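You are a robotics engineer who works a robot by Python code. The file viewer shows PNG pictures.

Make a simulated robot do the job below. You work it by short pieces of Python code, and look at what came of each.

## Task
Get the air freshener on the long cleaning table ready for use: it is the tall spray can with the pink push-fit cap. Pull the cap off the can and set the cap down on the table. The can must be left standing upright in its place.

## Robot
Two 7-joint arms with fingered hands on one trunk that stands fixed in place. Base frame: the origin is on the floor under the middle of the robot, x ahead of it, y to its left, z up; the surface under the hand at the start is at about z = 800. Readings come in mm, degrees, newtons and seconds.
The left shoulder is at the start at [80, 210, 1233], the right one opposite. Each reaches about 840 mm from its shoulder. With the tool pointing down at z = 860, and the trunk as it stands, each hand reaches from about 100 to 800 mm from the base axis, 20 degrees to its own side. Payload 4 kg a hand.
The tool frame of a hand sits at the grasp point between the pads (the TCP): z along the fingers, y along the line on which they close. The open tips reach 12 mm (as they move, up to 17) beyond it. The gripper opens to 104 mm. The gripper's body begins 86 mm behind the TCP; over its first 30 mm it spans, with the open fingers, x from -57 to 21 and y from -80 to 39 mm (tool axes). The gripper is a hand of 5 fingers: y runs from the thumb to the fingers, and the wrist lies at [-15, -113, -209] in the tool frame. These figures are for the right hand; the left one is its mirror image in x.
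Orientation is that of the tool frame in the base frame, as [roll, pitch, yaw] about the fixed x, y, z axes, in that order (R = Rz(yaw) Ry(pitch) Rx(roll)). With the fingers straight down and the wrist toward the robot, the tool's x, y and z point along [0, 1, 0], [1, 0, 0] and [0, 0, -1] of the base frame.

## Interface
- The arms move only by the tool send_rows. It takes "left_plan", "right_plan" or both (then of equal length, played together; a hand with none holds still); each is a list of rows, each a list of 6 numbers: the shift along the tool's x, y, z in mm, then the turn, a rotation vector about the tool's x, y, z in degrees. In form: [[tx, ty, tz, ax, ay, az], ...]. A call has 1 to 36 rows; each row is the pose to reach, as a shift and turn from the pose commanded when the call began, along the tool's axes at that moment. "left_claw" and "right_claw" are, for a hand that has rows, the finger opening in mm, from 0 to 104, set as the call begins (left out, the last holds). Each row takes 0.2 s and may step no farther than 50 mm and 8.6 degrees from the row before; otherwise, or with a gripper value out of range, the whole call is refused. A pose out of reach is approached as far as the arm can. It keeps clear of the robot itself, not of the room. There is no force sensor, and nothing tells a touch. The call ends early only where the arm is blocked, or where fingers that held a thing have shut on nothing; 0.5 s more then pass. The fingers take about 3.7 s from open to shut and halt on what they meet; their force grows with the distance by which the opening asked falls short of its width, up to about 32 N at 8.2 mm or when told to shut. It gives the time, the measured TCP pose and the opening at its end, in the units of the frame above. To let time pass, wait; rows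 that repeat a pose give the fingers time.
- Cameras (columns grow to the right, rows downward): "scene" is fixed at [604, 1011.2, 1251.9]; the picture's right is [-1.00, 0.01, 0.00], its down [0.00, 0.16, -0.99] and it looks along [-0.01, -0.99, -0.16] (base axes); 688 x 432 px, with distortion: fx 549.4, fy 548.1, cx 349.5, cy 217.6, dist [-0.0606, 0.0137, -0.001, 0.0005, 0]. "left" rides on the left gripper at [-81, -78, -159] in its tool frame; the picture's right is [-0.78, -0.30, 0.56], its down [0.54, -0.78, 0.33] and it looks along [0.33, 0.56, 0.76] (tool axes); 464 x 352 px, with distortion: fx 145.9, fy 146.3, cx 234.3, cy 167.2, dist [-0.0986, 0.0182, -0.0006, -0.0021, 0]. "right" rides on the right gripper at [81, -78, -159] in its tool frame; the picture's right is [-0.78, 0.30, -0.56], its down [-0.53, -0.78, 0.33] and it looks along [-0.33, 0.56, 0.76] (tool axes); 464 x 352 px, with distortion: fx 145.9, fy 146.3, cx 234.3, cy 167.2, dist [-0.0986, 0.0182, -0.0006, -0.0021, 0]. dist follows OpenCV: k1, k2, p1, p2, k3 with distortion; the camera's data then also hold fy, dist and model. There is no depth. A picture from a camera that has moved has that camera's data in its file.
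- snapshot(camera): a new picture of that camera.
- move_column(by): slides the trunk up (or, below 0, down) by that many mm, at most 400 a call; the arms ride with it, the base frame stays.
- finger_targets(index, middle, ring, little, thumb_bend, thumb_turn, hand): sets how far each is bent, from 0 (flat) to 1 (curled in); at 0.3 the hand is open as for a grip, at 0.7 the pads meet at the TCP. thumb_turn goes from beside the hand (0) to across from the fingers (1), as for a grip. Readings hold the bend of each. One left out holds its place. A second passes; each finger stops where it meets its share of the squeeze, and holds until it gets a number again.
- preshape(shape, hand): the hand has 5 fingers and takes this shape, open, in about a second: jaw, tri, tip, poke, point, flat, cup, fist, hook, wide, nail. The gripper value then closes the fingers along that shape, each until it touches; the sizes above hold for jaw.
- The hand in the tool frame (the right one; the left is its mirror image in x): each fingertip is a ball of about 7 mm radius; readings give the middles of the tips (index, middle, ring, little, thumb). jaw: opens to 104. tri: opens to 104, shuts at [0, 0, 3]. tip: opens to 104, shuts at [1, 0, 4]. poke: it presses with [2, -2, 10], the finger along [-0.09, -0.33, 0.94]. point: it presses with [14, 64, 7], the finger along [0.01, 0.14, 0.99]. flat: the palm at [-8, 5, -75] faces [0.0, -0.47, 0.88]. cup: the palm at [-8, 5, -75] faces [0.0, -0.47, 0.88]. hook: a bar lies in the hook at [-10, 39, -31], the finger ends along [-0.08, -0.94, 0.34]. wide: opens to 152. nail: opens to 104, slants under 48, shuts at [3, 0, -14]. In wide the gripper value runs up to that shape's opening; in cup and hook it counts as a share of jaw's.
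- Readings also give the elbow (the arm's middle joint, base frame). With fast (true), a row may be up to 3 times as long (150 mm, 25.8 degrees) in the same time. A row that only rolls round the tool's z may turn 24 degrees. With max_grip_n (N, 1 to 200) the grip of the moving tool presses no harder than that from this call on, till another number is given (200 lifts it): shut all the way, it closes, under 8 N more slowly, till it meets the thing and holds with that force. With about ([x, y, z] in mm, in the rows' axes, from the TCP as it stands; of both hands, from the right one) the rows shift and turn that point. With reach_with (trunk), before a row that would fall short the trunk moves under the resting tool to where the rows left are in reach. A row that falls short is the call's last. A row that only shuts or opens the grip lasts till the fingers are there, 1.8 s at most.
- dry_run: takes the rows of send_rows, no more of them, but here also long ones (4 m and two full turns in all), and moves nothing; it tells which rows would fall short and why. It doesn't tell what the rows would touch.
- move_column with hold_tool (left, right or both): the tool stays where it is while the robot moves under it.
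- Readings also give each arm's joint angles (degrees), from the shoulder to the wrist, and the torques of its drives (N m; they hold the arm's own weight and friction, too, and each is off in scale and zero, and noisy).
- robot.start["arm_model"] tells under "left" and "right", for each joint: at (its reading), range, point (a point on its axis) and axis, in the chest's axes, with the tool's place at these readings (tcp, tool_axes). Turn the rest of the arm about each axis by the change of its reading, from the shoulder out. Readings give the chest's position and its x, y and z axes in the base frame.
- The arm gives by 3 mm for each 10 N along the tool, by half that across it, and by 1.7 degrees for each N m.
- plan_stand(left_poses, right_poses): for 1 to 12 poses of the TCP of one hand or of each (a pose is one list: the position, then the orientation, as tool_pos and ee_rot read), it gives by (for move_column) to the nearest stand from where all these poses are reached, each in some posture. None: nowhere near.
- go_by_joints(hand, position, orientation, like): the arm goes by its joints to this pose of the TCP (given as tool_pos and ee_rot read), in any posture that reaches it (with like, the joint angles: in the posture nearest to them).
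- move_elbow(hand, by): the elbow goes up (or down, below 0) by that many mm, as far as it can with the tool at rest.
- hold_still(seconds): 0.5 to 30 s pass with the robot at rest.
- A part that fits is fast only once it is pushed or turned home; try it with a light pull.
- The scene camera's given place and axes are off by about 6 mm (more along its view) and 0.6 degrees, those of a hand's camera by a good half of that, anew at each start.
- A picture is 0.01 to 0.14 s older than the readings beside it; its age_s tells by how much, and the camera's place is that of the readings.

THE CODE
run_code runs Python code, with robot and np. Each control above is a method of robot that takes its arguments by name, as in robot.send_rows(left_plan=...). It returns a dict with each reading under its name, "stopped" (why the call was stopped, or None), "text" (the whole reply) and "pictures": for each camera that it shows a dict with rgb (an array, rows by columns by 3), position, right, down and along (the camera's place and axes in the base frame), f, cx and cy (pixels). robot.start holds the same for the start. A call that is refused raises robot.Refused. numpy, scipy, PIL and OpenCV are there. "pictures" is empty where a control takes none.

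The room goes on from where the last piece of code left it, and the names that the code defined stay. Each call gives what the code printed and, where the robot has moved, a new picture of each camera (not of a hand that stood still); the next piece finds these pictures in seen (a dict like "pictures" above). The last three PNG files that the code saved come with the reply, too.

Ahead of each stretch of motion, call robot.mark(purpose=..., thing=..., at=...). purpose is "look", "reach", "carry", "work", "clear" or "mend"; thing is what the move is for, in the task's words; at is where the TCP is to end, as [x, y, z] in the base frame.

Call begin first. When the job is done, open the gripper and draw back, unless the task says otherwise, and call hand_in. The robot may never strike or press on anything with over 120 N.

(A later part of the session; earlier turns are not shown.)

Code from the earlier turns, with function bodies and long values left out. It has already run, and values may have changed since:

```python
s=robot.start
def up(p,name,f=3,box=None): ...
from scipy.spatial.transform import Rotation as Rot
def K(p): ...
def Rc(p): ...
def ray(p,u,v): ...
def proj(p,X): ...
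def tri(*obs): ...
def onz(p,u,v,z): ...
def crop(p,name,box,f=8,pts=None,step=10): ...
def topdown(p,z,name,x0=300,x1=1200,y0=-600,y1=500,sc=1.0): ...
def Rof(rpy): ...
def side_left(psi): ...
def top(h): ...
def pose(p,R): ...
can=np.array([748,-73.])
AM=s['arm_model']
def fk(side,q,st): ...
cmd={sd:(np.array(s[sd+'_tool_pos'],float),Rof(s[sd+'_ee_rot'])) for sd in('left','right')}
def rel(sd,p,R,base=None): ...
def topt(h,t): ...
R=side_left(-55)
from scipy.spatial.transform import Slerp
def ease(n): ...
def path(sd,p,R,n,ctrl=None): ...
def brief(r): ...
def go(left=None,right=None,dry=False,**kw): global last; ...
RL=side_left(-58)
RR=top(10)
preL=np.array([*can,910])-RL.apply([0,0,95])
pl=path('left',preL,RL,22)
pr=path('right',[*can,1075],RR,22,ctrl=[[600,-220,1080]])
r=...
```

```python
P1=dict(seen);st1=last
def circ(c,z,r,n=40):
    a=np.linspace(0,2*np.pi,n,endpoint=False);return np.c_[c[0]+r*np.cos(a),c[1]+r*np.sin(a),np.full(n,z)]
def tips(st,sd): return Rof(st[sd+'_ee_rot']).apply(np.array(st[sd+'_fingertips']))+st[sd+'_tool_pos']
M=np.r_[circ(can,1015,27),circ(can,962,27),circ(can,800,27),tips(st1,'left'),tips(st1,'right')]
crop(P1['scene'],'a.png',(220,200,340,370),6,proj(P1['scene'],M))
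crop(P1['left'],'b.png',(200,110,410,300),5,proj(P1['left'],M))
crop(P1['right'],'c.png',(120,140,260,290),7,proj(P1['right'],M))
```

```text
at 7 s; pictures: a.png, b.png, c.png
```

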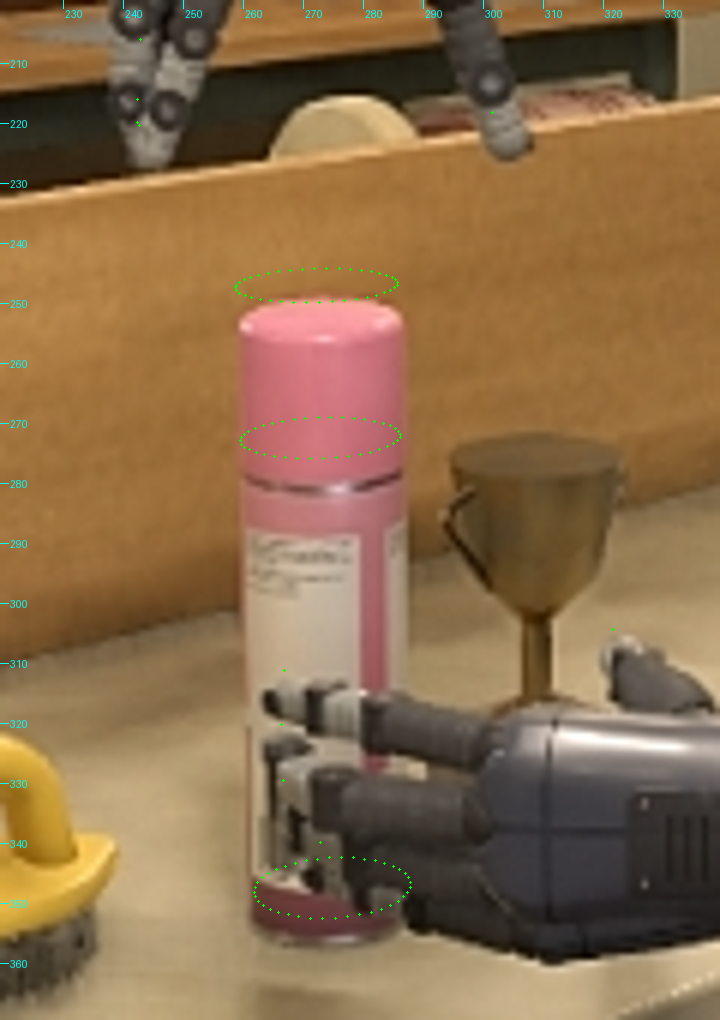

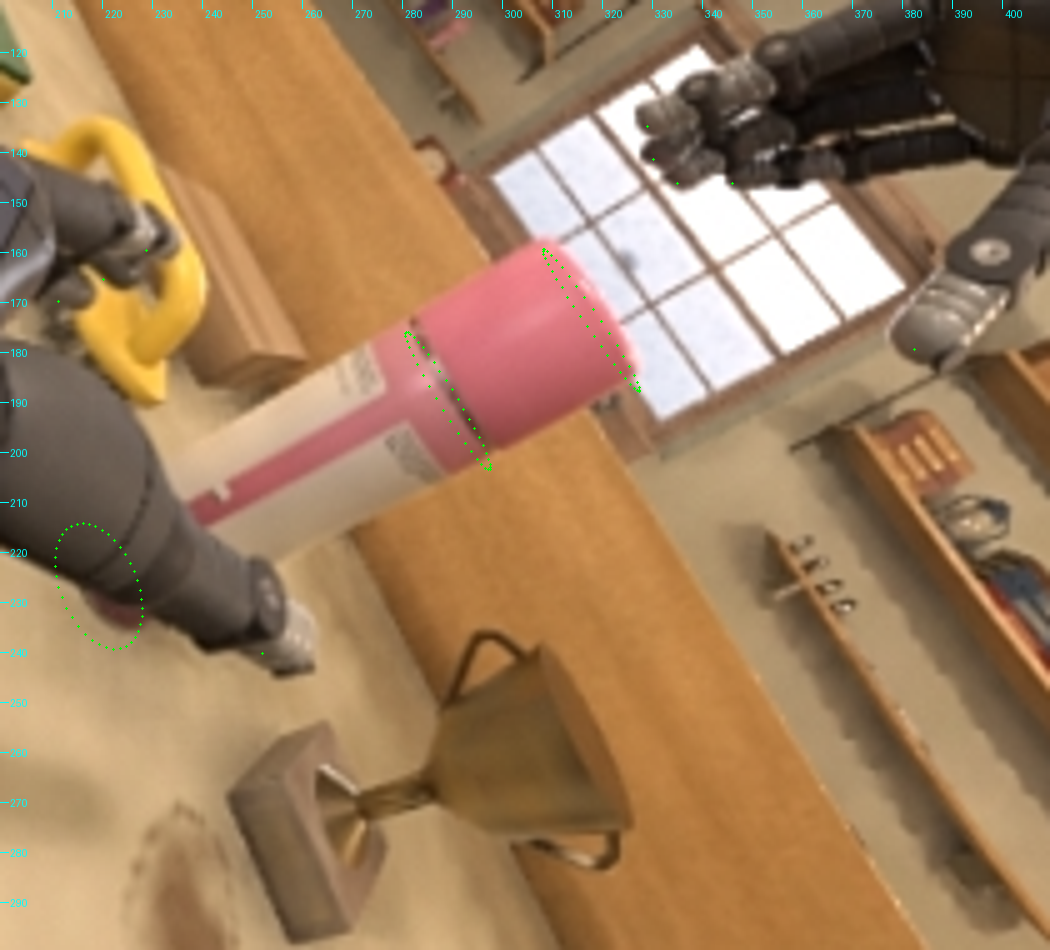

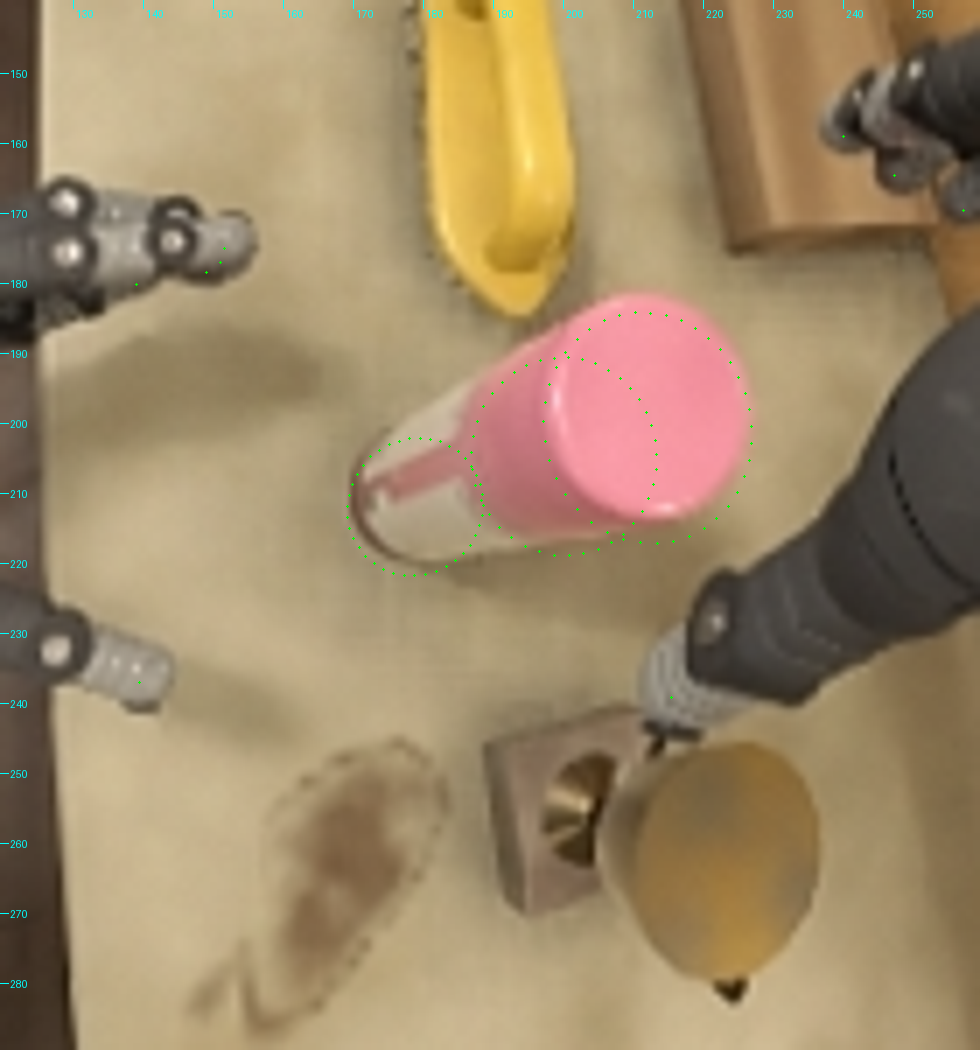

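```python
can=np.array([749.5,-71.5])
gL=np.array([*can,910])-RL.apply([0,0,2])+[1.2,0.5,0]
robot.mark(purpose='reach',thing='spray can body',at=gL.round().tolist())
r=go(left=path('left',gL,RL,9),left_claw=84)
def show(M0=None,sb=(220,200,340,370),lb=(170,110,380,300),rb=(130,140,270,280)):
    global Pn
    Pn={c:robot.snapshot(camera=c)['pictures'][c] for c in('scene','left','right')}
    M=np.r_[tips(last,'left'),tips(last,'right')]
    if M0 is not None: M=np.r_[M,M0]
    for c,n,b,o in(('scene','a.png',sb,[1.7,4.4]),('left','b.png',lb,[2,-2]),('right','c.png',rb,[0,-1.2])):
        crop(Pn[c],n,b,max(2,1000//max(b[2]-b[0],b[3]-b[1])),proj(Pn[c],M)+o)
CM=np.r_[circ(can,1013,27),circ(can,961,27),circ(can,800,27)]
show(CM)
```

```text
t 9.3 stopped None chest [4.7, -1.8, 1151.4]
left [746.7, -70.5, 911.3] [-102.4, 89.8, -160.5] gap 83.6 cmd [749.6 -69.3 910. ] rot err [-0.1  0.2 -0.1]
   q [-15.2, 42.1, -10.9, 41.1, 16.5, 7.4, 80.8] tau [-1.14, 15.77, 1.24, 6.66, -0.16, 1.9, -0.14] elbow [261.7, 165.1, 916.7]
   tips [[-6.2, 48.6, 4.1], [10.9, 48.5, 3.9], [26.9, 50.3, 0.0], [42.9, 48.5, -16.5], [-0.4, -49.9, 2.7]] [0.38, 0.38, 0.38, 0.39, 0.38, 0.98]
right [746.6, -72.4, 1075.3] [-180.0, 0.1, 100.0] gap 103.7 cmd [ 748.  -73. 1075.] rot err [-0.1 -0.   0. ]
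   q [-2.1, 94.7, -42.7, 24.4, 40.6, -75.4, 9.3] tau [-0.86, 23.03, 0.8, 1.18, 0.03, 1.37, 0.01] elbow [378.9, -214.5, 1162.2]
   tips [[5.7, 58.2, 2.5], [-10.5, 59.2, 4.3], [-27.9, 59.0, -0.6], [-42.6, 57.4, -19.0], [-0.2, -58.7, 2.6]] [0.3, 0.3, 0.3, 0.3, 0.3, 0.97]
at 9 s; pictures: scene, left, a.png, b.png, c.png
```

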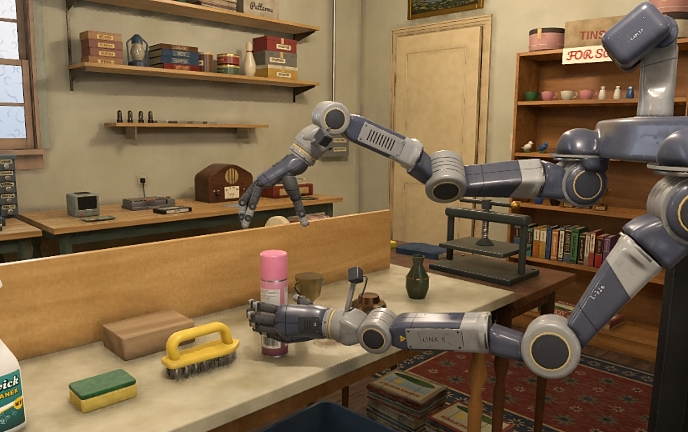

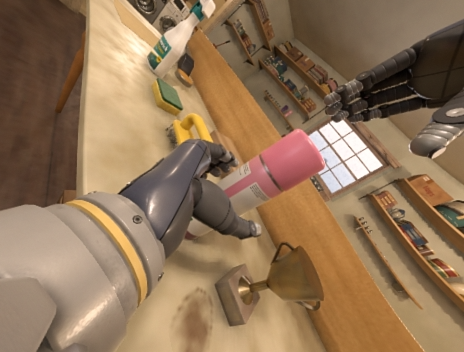

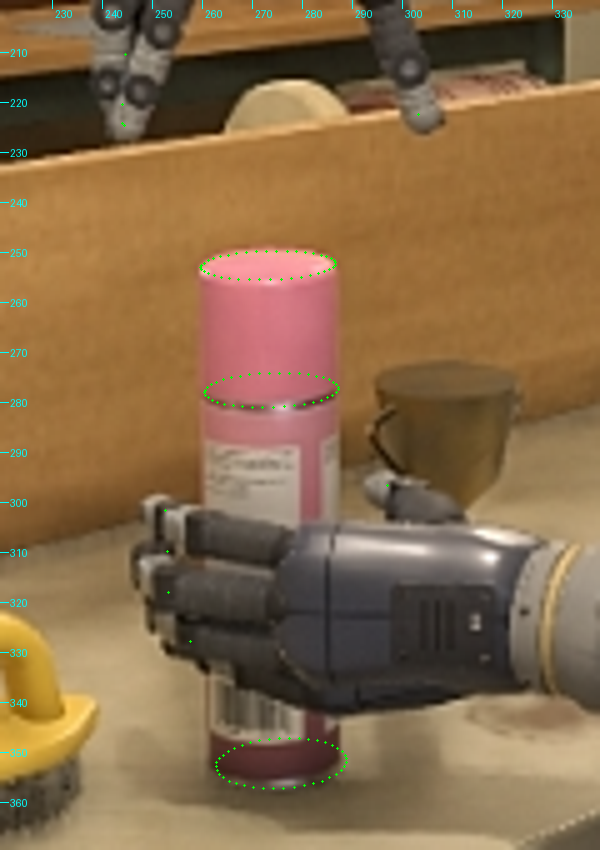

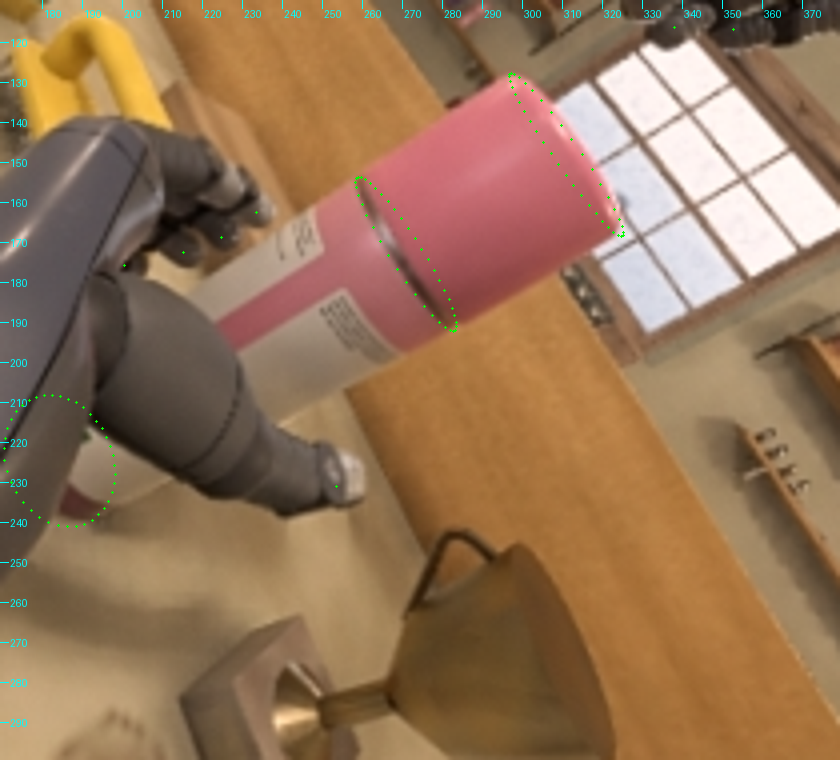

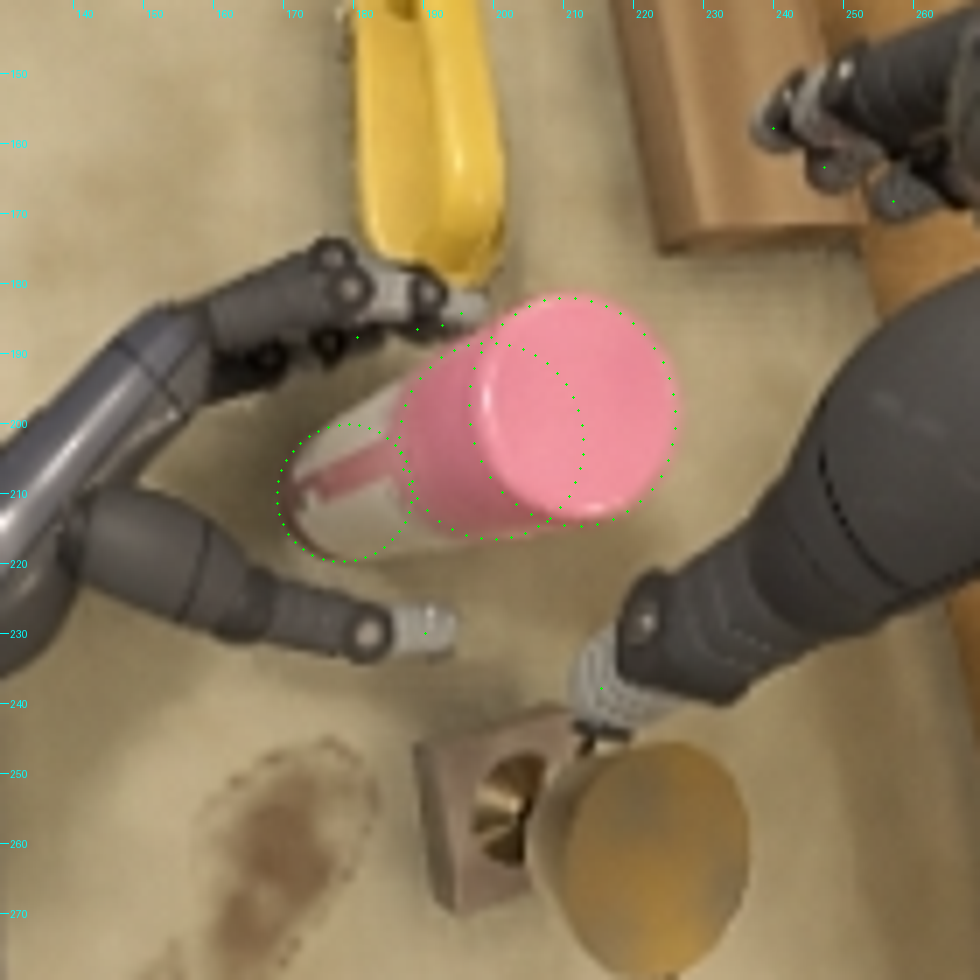

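```python
can=np.array([750,-71.5])
gL=cmd['left'][0]+RL.apply([0,2.5,4.5])
robot.mark(purpose='reach',thing='spray can body',at=gL.round().tolist())
r=go(left=[(gL,RL)]*7,left_claw=0)
show(CM)
```

```text
t 11.2 stopped None chest [4.6, -1.8, 1151.4]
left [752.8, -72.3, 910.6] [148.1, 89.8, 89.9] gap 45.6 cmd [754.1 -71.8 910. ] rot err [ 0.2  0.  -0.2]
   q [-15.2, 43.5, -11.5, 38.8, 16.6, 8.4, 81.2] tau [-0.63, 15.6, 0.48, 6.85, -0.1, 1.66, 0.09] elbow [264.8, 164.3, 920.7]
   tips [[-5.4, 31.3, 3.7], [10.6, 31.1, 4.7], [28.3, 31.3, 0.2], [43.2, 29.2, -12.3], [-0.9, -32.9, 3.6]] [0.52, 0.52, 0.52, 0.54, 0.55, 1.0]
right [746.5, -72.4, 1075.4] [-180.0, 0.1, 100.0] gap 103.7 cmd [ 748.  -73. 1075.] rot err [-0.1 -0.   0. ]
   q [-2.1, 94.7, -42.7, 24.4, 40.6, -75.4, 9.3] tau [-1.0, 23.01, 0.77, 1.19, 0.05, 1.46, 0.0] elbow [383.1, -213.1, 1161.8]
   tips [[5.7, 58.2, 2.5], [-10.5, 59.2, 4.3], [-27.9, 59.0, -0.6], [-42.6, 57.4, -19.0], [-0.2, -58.7, 2.6]] [0.3, 0.3, 0.3, 0.3, 0.3, 0.97]
at 11 s; pictures: scene, left, a.png, b.png, c.png
```

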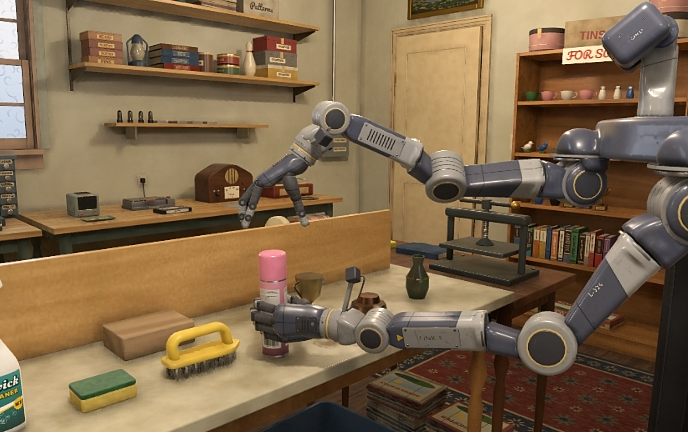

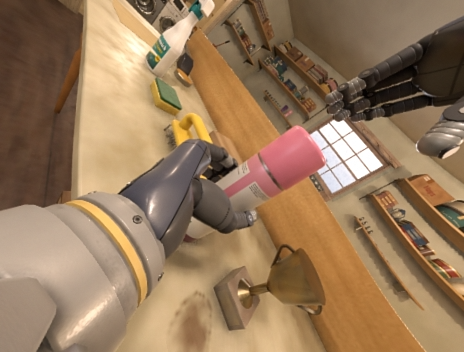

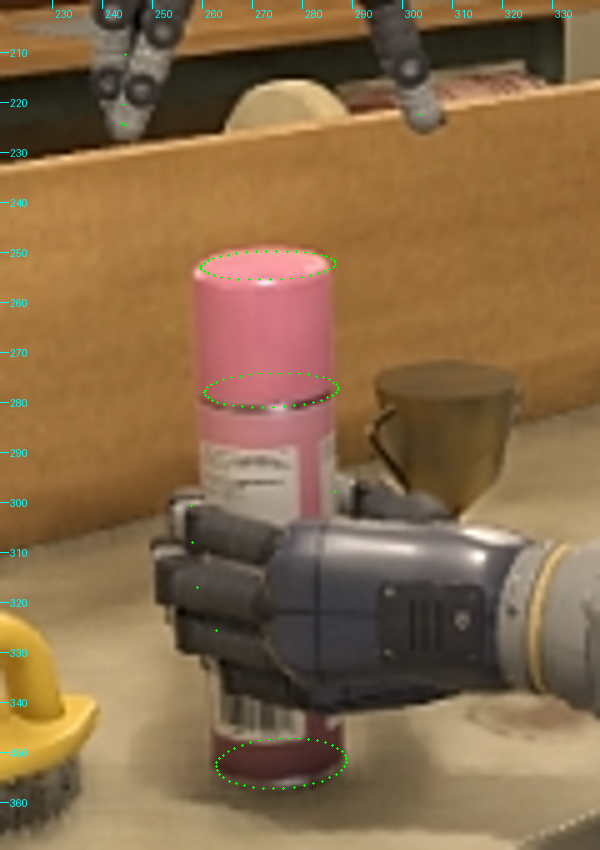

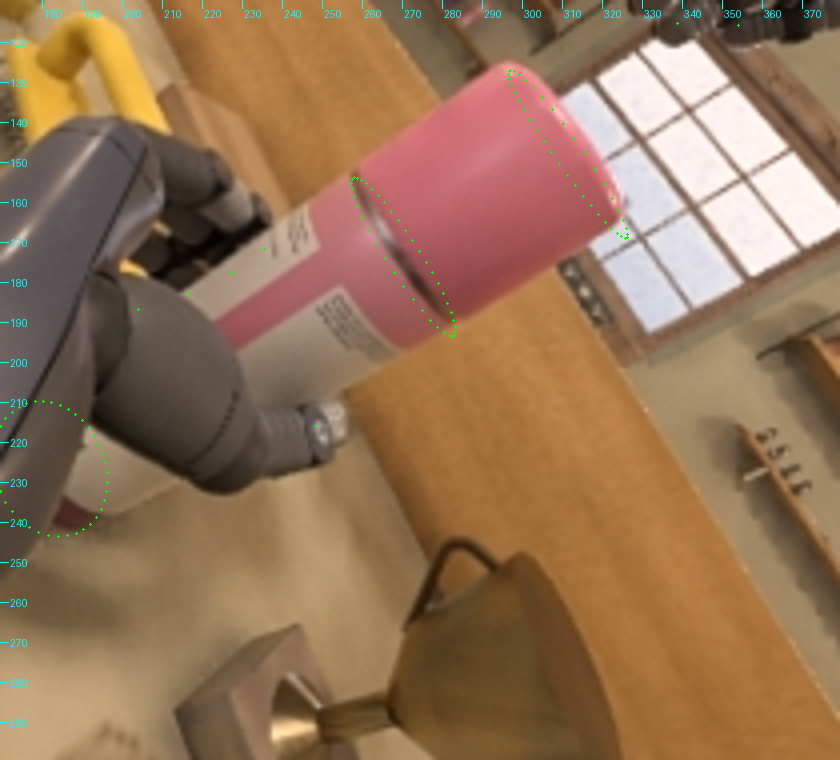

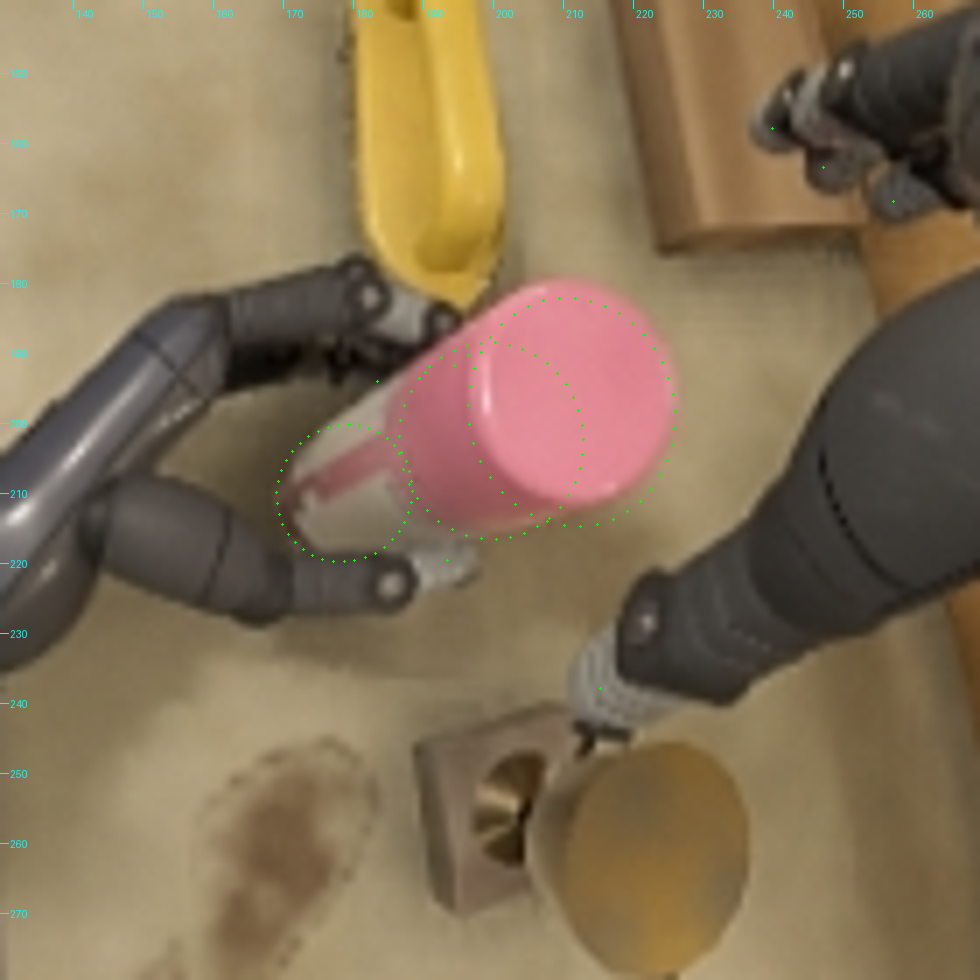

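```python
cap=np.array([752,-68.5])
gR=np.array([753.2,-67.6,987])
robot.mark(purpose='reach',thing='pink cap',at=gR.round().tolist())
r=robot.preshape(shape='tri',hand='right');print(r['right_fingertips'])
r=go(right=path('right',gR,RR,8),right_claw=80)
CM=np.r_[circ(cap,1013,27),circ(cap,961,27)]
show(CM,rb=(140,130,290,280))
```

```text
[[9.2, 57.8, 2.9], [-8.3, 59.3, 4.9], [-25.4, -6.6, -49.6], [-36.6, -10.7, -55.2], [-0.2, -58.7, 2.6]]
t 14.6 stopped None chest [4.6, -1.8, 1151.4]
left [752.8, -72.5, 910.6] [129.2, 89.7, 70.9] gap 41.4 cmd [754.1 -71.8 910. ] rot err [ 0.3 -0.1 -0.3]
   q [-15.2, 43.6, -11.6, 38.7, 16.5, 8.4, 81.3] tau [-0.52, 14.26, 0.67, 6.87, -0.05, 1.25, 0.01] elbow [267.1, 164.2, 919.5]
   tips [[-5.2, 29.9, 4.5], [10.7, 29.9, 3.6], [27.0, 31.5, -0.2], [42.6, 29.4, -11.4], [-0.9, -32.9, 3.6]] [0.52, 0.52, 0.52, 0.55, 0.55, 1.0]
right [751.6, -67.4, 987.3] [-180.0, 0.1, 100.0] gap 81.0 cmd [753.2 -67.6 987. ] rot err [-0.1 -0.  -0. ]
   q [-1.0, 84.0, -43.3, 29.4, 37.5, -68.9, 11.8] tau [-0.82, 23.31, 1.24, 1.66, 0.05, 1.23, 0.02] elbow [376.8, -220.4, 1104.4]
   tips [[8.9, 47.0, 4.2], [-9.0, 47.5, 4.0], [-25.1, -6.2, -55.8], [-36.5, -7.7, -61.6], [0.5, -47.3, 2.9]] [0.4, 0.39, 0.95, 0.96, 0.38, 0.98]
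at 15 s; pictures: scene, right, left, a.png, b.png, c.png
```

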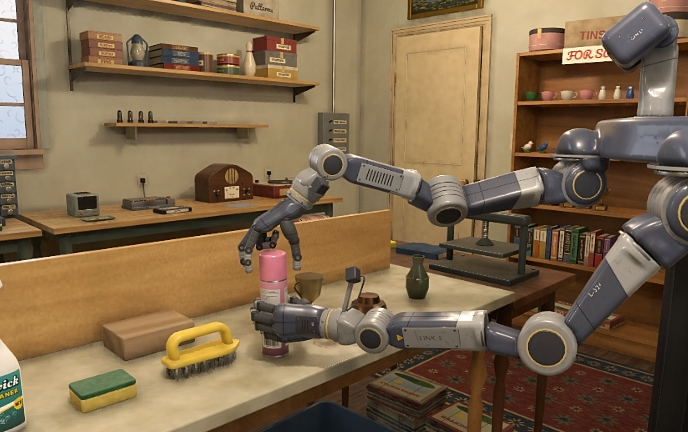

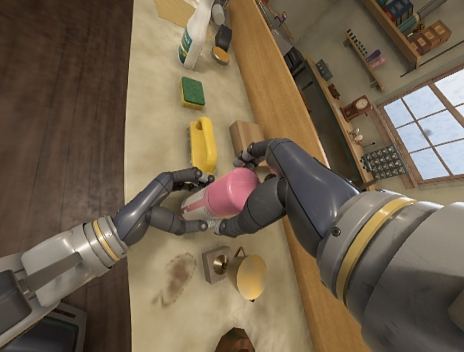

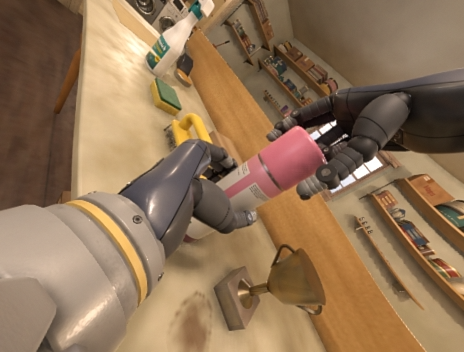

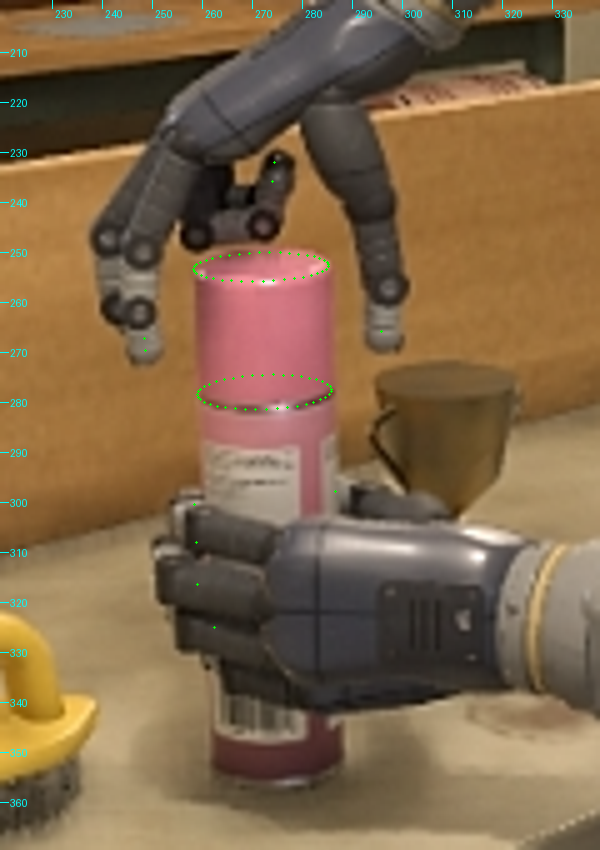

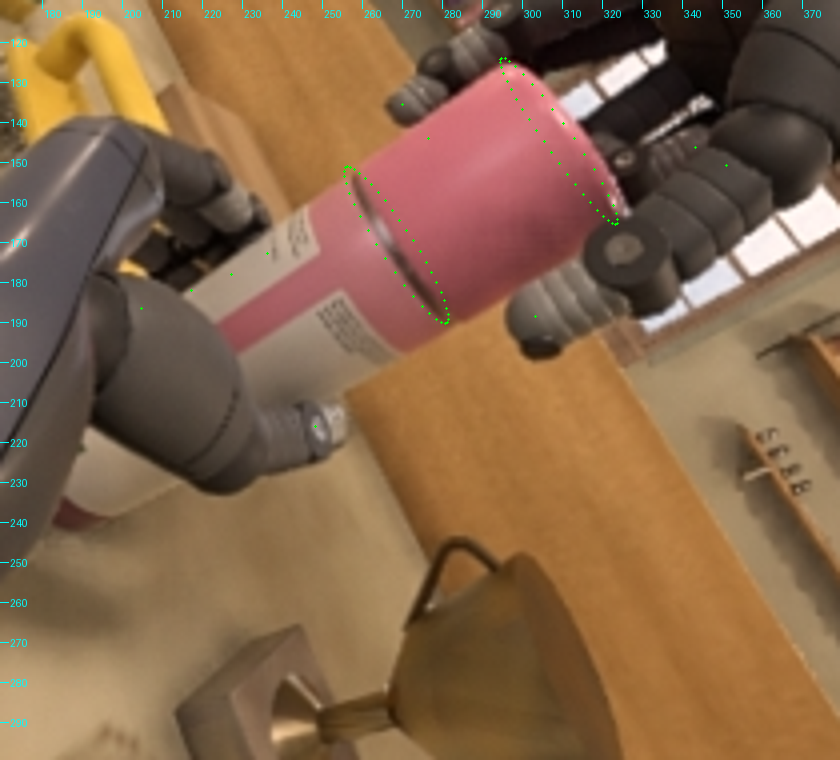

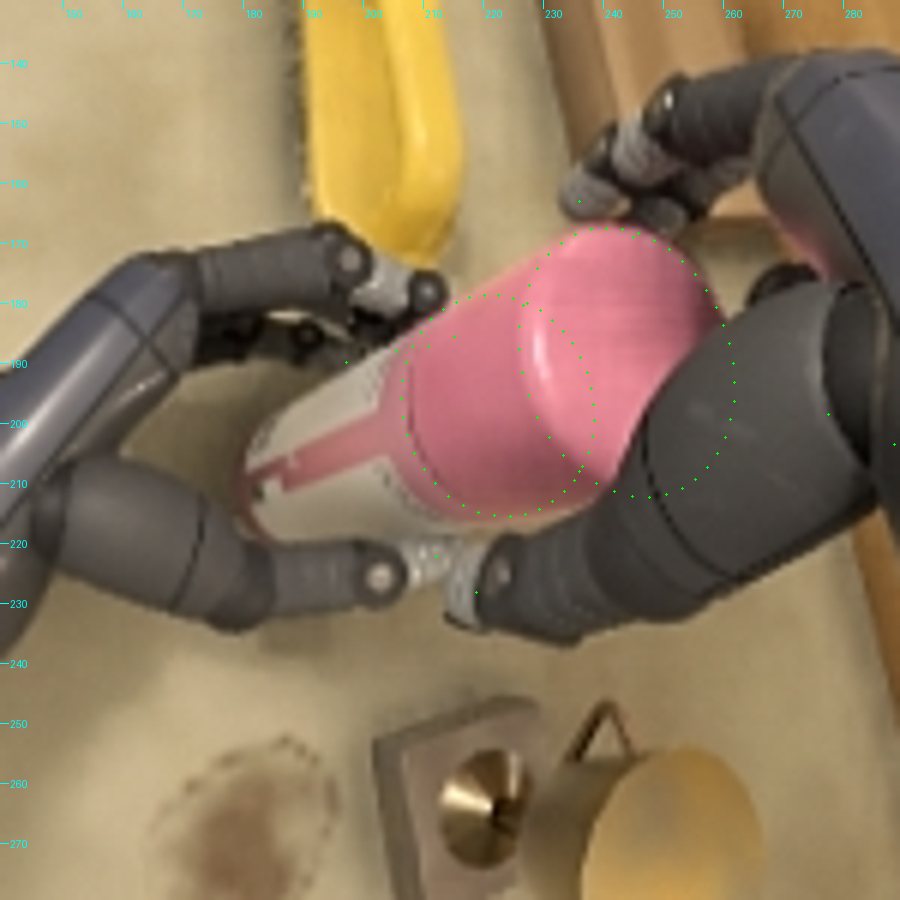

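```python
gR=cmd['right'][0]+[-0.6,-1.2,0]
r=go(right=[(gR,RR)]*7,right_claw=0)
show(CM,rb=(140,130,290,280));Pg=dict(Pn);stg=last
```

```text
t 16.5 stopped None chest [4.5, -1.8, 1151.4]
left [752.8, -72.6, 910.7] [137.0, 89.8, 78.8] gap 41.2 cmd [754.1 -71.8 910. ] rot err [ 0.2 -0.  -0.2]
   q [-15.2, 43.6, -11.6, 38.8, 16.5, 8.4, 81.3] tau [-0.06, 13.95, 0.8, 6.38, -0.04, 1.35, 0.1] elbow [265.7, 163.6, 919.5]
   tips [[-6.1, 30.0, 4.7], [10.7, 29.9, 3.6], [27.0, 31.5, -0.2], [42.6, 29.4, -11.4], [0.3, -33.7, 3.3]] [0.53, 0.52, 0.52, 0.55, 0.55, 1.0]
right [750.7, -67.5, 988.3] [-180.0, 0.1, 100.0] gap 45.0 cmd [752.6 -68.8 987. ] rot err [-0.1 -0.   0. ]
   q [-0.8, 83.9, -43.3, 29.9, 37.5, -69.2, 11.8] tau [-0.84, 23.56, 1.47, 1.36, 0.05, 1.22, 0.01] elbow [375.1, -217.5, 1105.7]
   tips [[8.6, 29.2, 4.1], [-8.6, 30.7, 3.9], [-24.6, -6.7, -58.5], [-36.1, -7.6, -64.2], [0.3, -33.3, 2.2]] [0.52, 0.52, 0.97, 0.98, 0.55, 1.0]
at 16 s; pictures: scene, right, a.png, b.png, c.png
```

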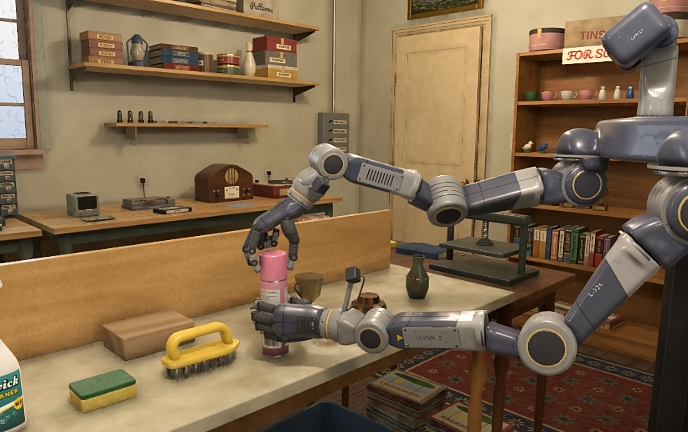

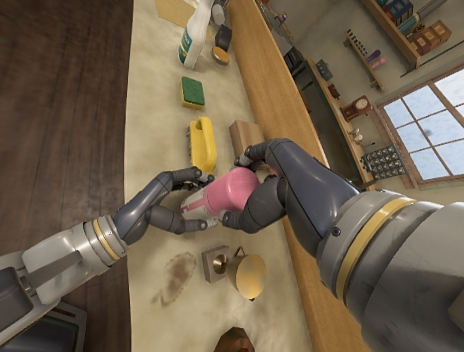

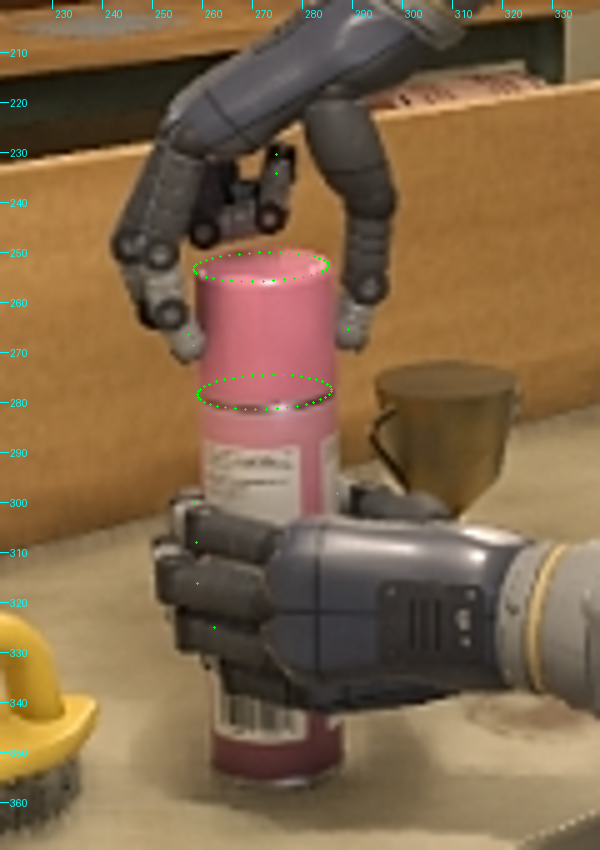

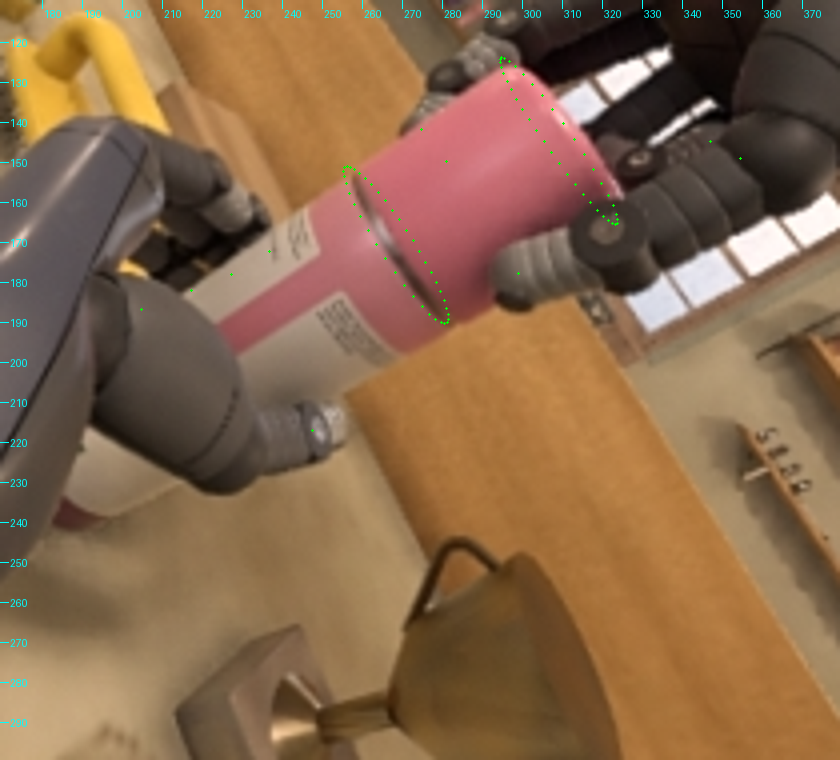

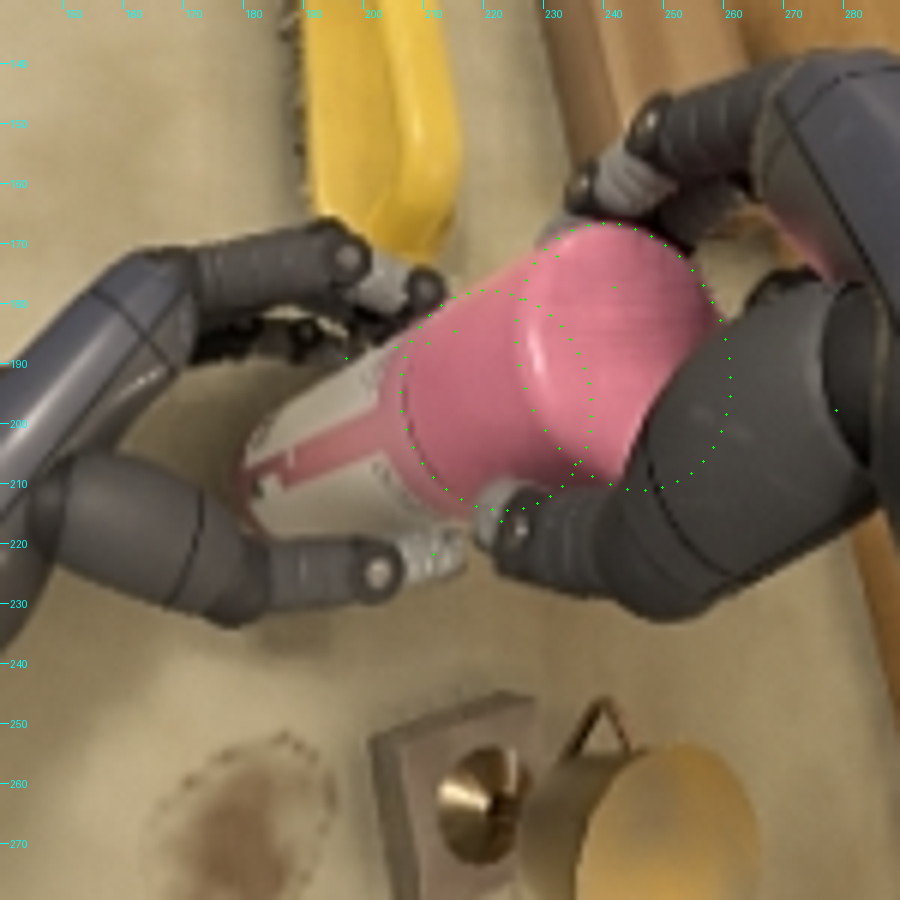

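```python
tp=cmd['right'][0]+[0,0.3,24]
robot.mark(purpose='work',thing='pink cap, pull off the can',at=tp.round().tolist())
r=go(right=path('right',tp,RR,8))
show(CM,rb=(140,130,290,280))
```

```text
t 18.3 stopped None chest [4.6, -2.0, 1151.4]
left [753.0, -72.8, 910.7] [178.6, 89.7, 120.5] gap 40.9 cmd [754.1 -71.8 910. ] rot err [ 0.3  0.2 -0.1]
   q [-15.2, 43.6, -11.6, 38.7, 16.6, 8.4, 81.3] tau [-0.32, 13.59, 1.14, 6.93, -0.08, 1.27, -0.08] elbow [266.9, 162.7, 922.1]
   tips [[-6.1, 30.0, 4.7], [10.3, 29.5, 3.2], [27.0, 31.5, -0.2], [42.0, 29.5, -11.9], [0.3, -33.7, 3.3]] [0.53, 0.52, 0.52, 0.55, 0.55, 1.0]
right [752.3, -67.7, 1013.2] [179.9, 0.1, 100.0] gap 40.4 cmd [ 752.6  -68.5 1011. ] rot err [-0.1 -0.1  0. ]
   q [-1.4, 86.9, -42.5, 28.1, 37.8, -70.8, 11.0] tau [-1.09, 23.17, 1.17, 1.42, 0.01, 1.18, 0.01] elbow [377.8, -215.5, 1121.1]
   tips [[10.2, 30.4, 5.0], [-8.9, 30.2, 3.4], [-24.8, -4.8, -65.4], [-36.6, -4.2, -71.0], [0.3, -33.3, 2.2]] [0.52, 0.52, 1.0, 1.0, 0.55, 1.0]
at 18 s; pictures: scene, right, a.png, b.png, c.png
```

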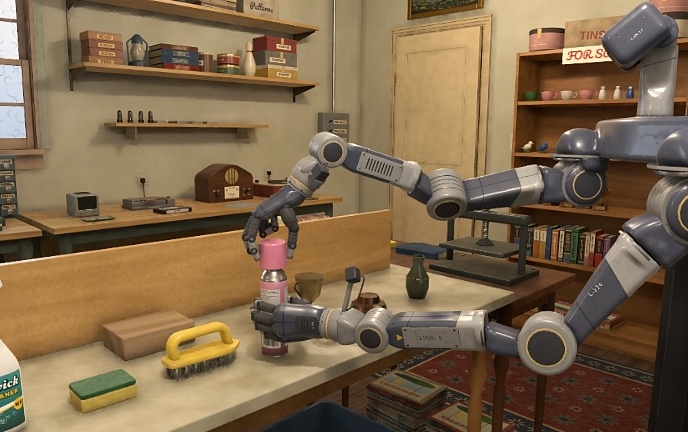

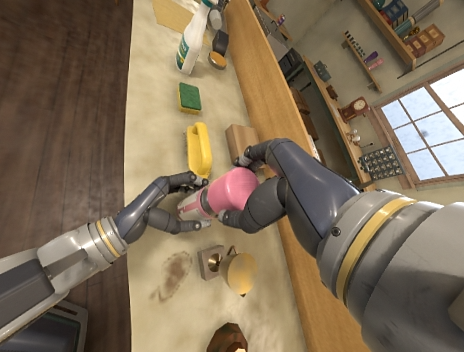

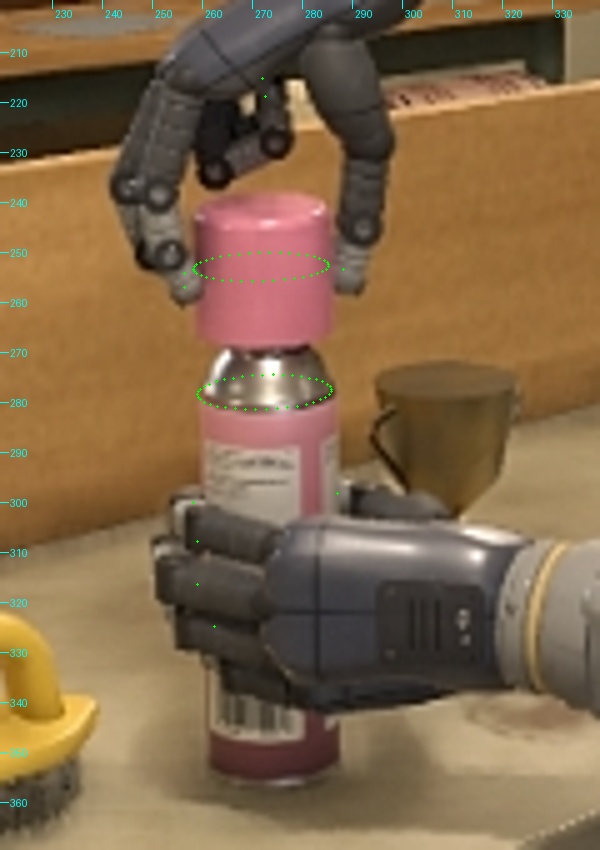

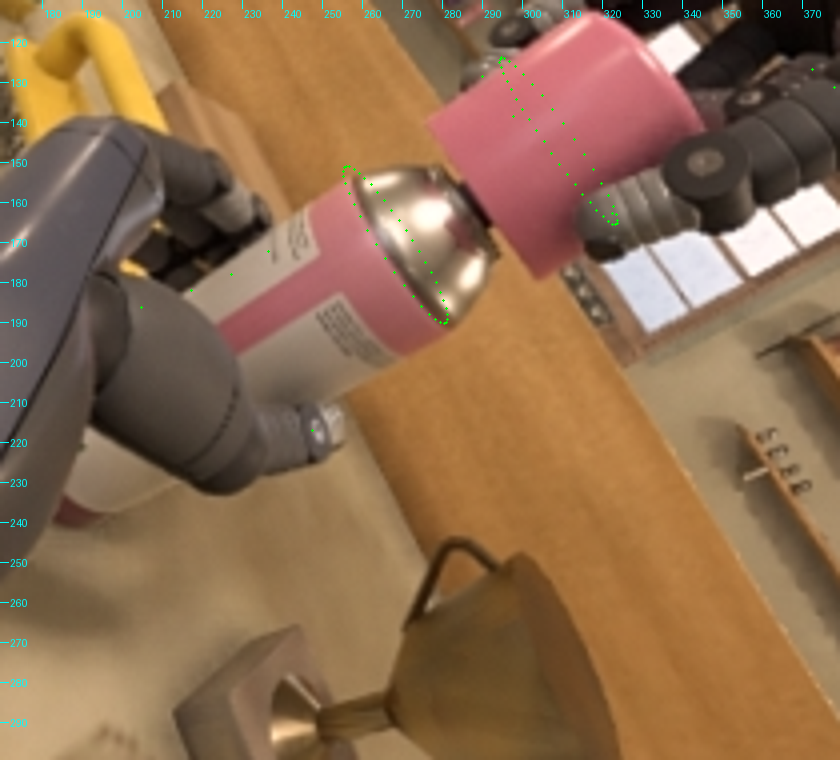

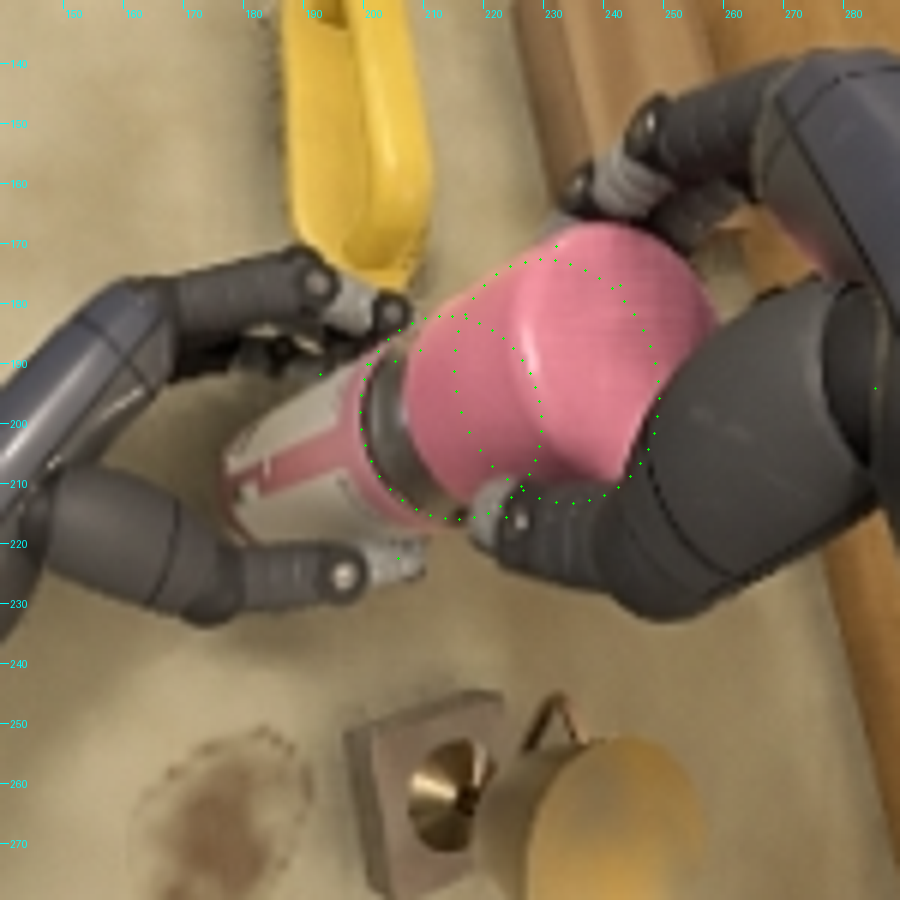

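```python
def bez(pts,n=60):
    out=[]
    for u in np.linspace(0,1,n):
        q=[np.array(p,float) for p in pts]
        while len(q)>1:q=[a*(1-u)+b*u for a,b in zip(q[:-1],q[1:])]
        out.append(q[0])
    return np.array(out)
p0=cmd['right'][0];place=np.array([550,-210,828.]);RP=top(30)
a=np.r_[p0[:2],1045];b=np.r_[place[:2],930]
C=np.r_[bez([p0,a]),bez([a,a+[0,0,45],b+[0,0,170],b])[1:],bez([b,place])[1:]]
d=np.r_[0,np.cumsum(np.linalg.norm(np.diff(C,axis=0),axis=1))]
pr=[]
for u in ease(26):
    x=u*d[-1];p=np.array([np.interp(x,d,C[:,i]) for i in range(3)])
    w=np.clip((x-35)/(d[-1]-35-100),0,1);w=w*w*(3-2*w)
    pr.append((p,top(10+20*w)))
print(np.array([p for p,_ in pr]).round())
robot.mark(purpose='carry',thing='pink cap to the table',at=place.tolist())
if 'every row is in reach' in go(right=pr,dry=True):
    r=go(right=pr)
    show(np.r_[circ(place,800,27),circ(place,852,27)],sb=(310,240,430,360),lb=(100,220,300,352),rb=(140,130,290,280))
```

```text
[[ 753.  -69. 1013.]
 [ 753.  -68. 1018.]
 [ 753.  -68. 1026.]
 [ 753.  -68. 1038.]
 [ 751.  -70. 1052.]
 [ 739.  -78. 1063.]
 [ 724.  -89. 1069.]
 [ 705. -101. 1073.]
 [ 685. -115. 1073.]
 [ 664. -130. 1071.]
 [ 642. -146. 1065.]
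 [ 620. -161. 1056.]
 [ 600. -175. 1043.]
 [ 581. -188. 1026.]
 [ 567. -198. 1004.]
 [ 557. -205.  980.]
 [ 552. -209.  955.]
 [ 550. -210.  930.]
 [ 550. -210.  908.]
 [ 550. -210.  887.]
 [ 550. -210.  870.]
 [ 550. -210.  855.]
 [ 550. -210.  843.]
 [ 550. -210.  835.]
 [ 550. -210.  830.]
 [ 550. -210.  828.]]
every row is in reach
right fingertips at the last pose, as now bent (base frame): [[570.0, -186.0, 825.0], [579.0, -202.0, 825.0], [557.0, -234.0, 895.0], [563.0, -244.0, 900.0], [520.0, -226.0, 826.0]]
t 24.0 stopped None chest [3.4, -1.7, 1152.4]
left [752.7, -73.4, 910.1] [124.6, 89.7, 66.2] gap 40.9 cmd [754.1 -71.8 910. ] rot err [ 0.3 -0.1 -0.4]
   q [-15.1, 43.8, -11.9, 38.3, 16.5, 8.6, 81.5] tau [-1.27, 14.16, 0.85, 6.71, 0.0, 1.37, 0.06] elbow [267.0, 163.9, 920.2]
   tips [[-6.1, 30.0, 4.7], [10.3, 29.5, 3.2], [27.0, 31.5, -0.2], [42.4, 28.4, -12.8], [0.3, -33.7, 3.3]] [0.53, 0.52, 0.52, 0.55, 0.55, 1.0]
right [548.8, -209.8, 828.9] [179.8, 0.0, 120.0] gap 40.4 cmd [ 550. -210.  828.] rot err [ 0.1 -0.2 -0. ]
   q [44.4, 37.4, -49.4, 89.9, 41.5, -77.7, -17.7] tau [-0.64, 12.35, 2.57, 2.32, 0.54, 1.27, 0.02] elbow [192.5, -341.0, 904.1]
   tips [[10.2, 30.4, 5.0], [-8.0, 30.9, 3.7], [-25.1, -4.4, -66.0], [-36.6, -4.2, -71.0], [0.3, -33.3, 2.2]] [0.52, 0.52, 1.0, 1.0, 0.55, 1.0]
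at 24 s; pictures: scene, right, a.png, b.png, c.png
```

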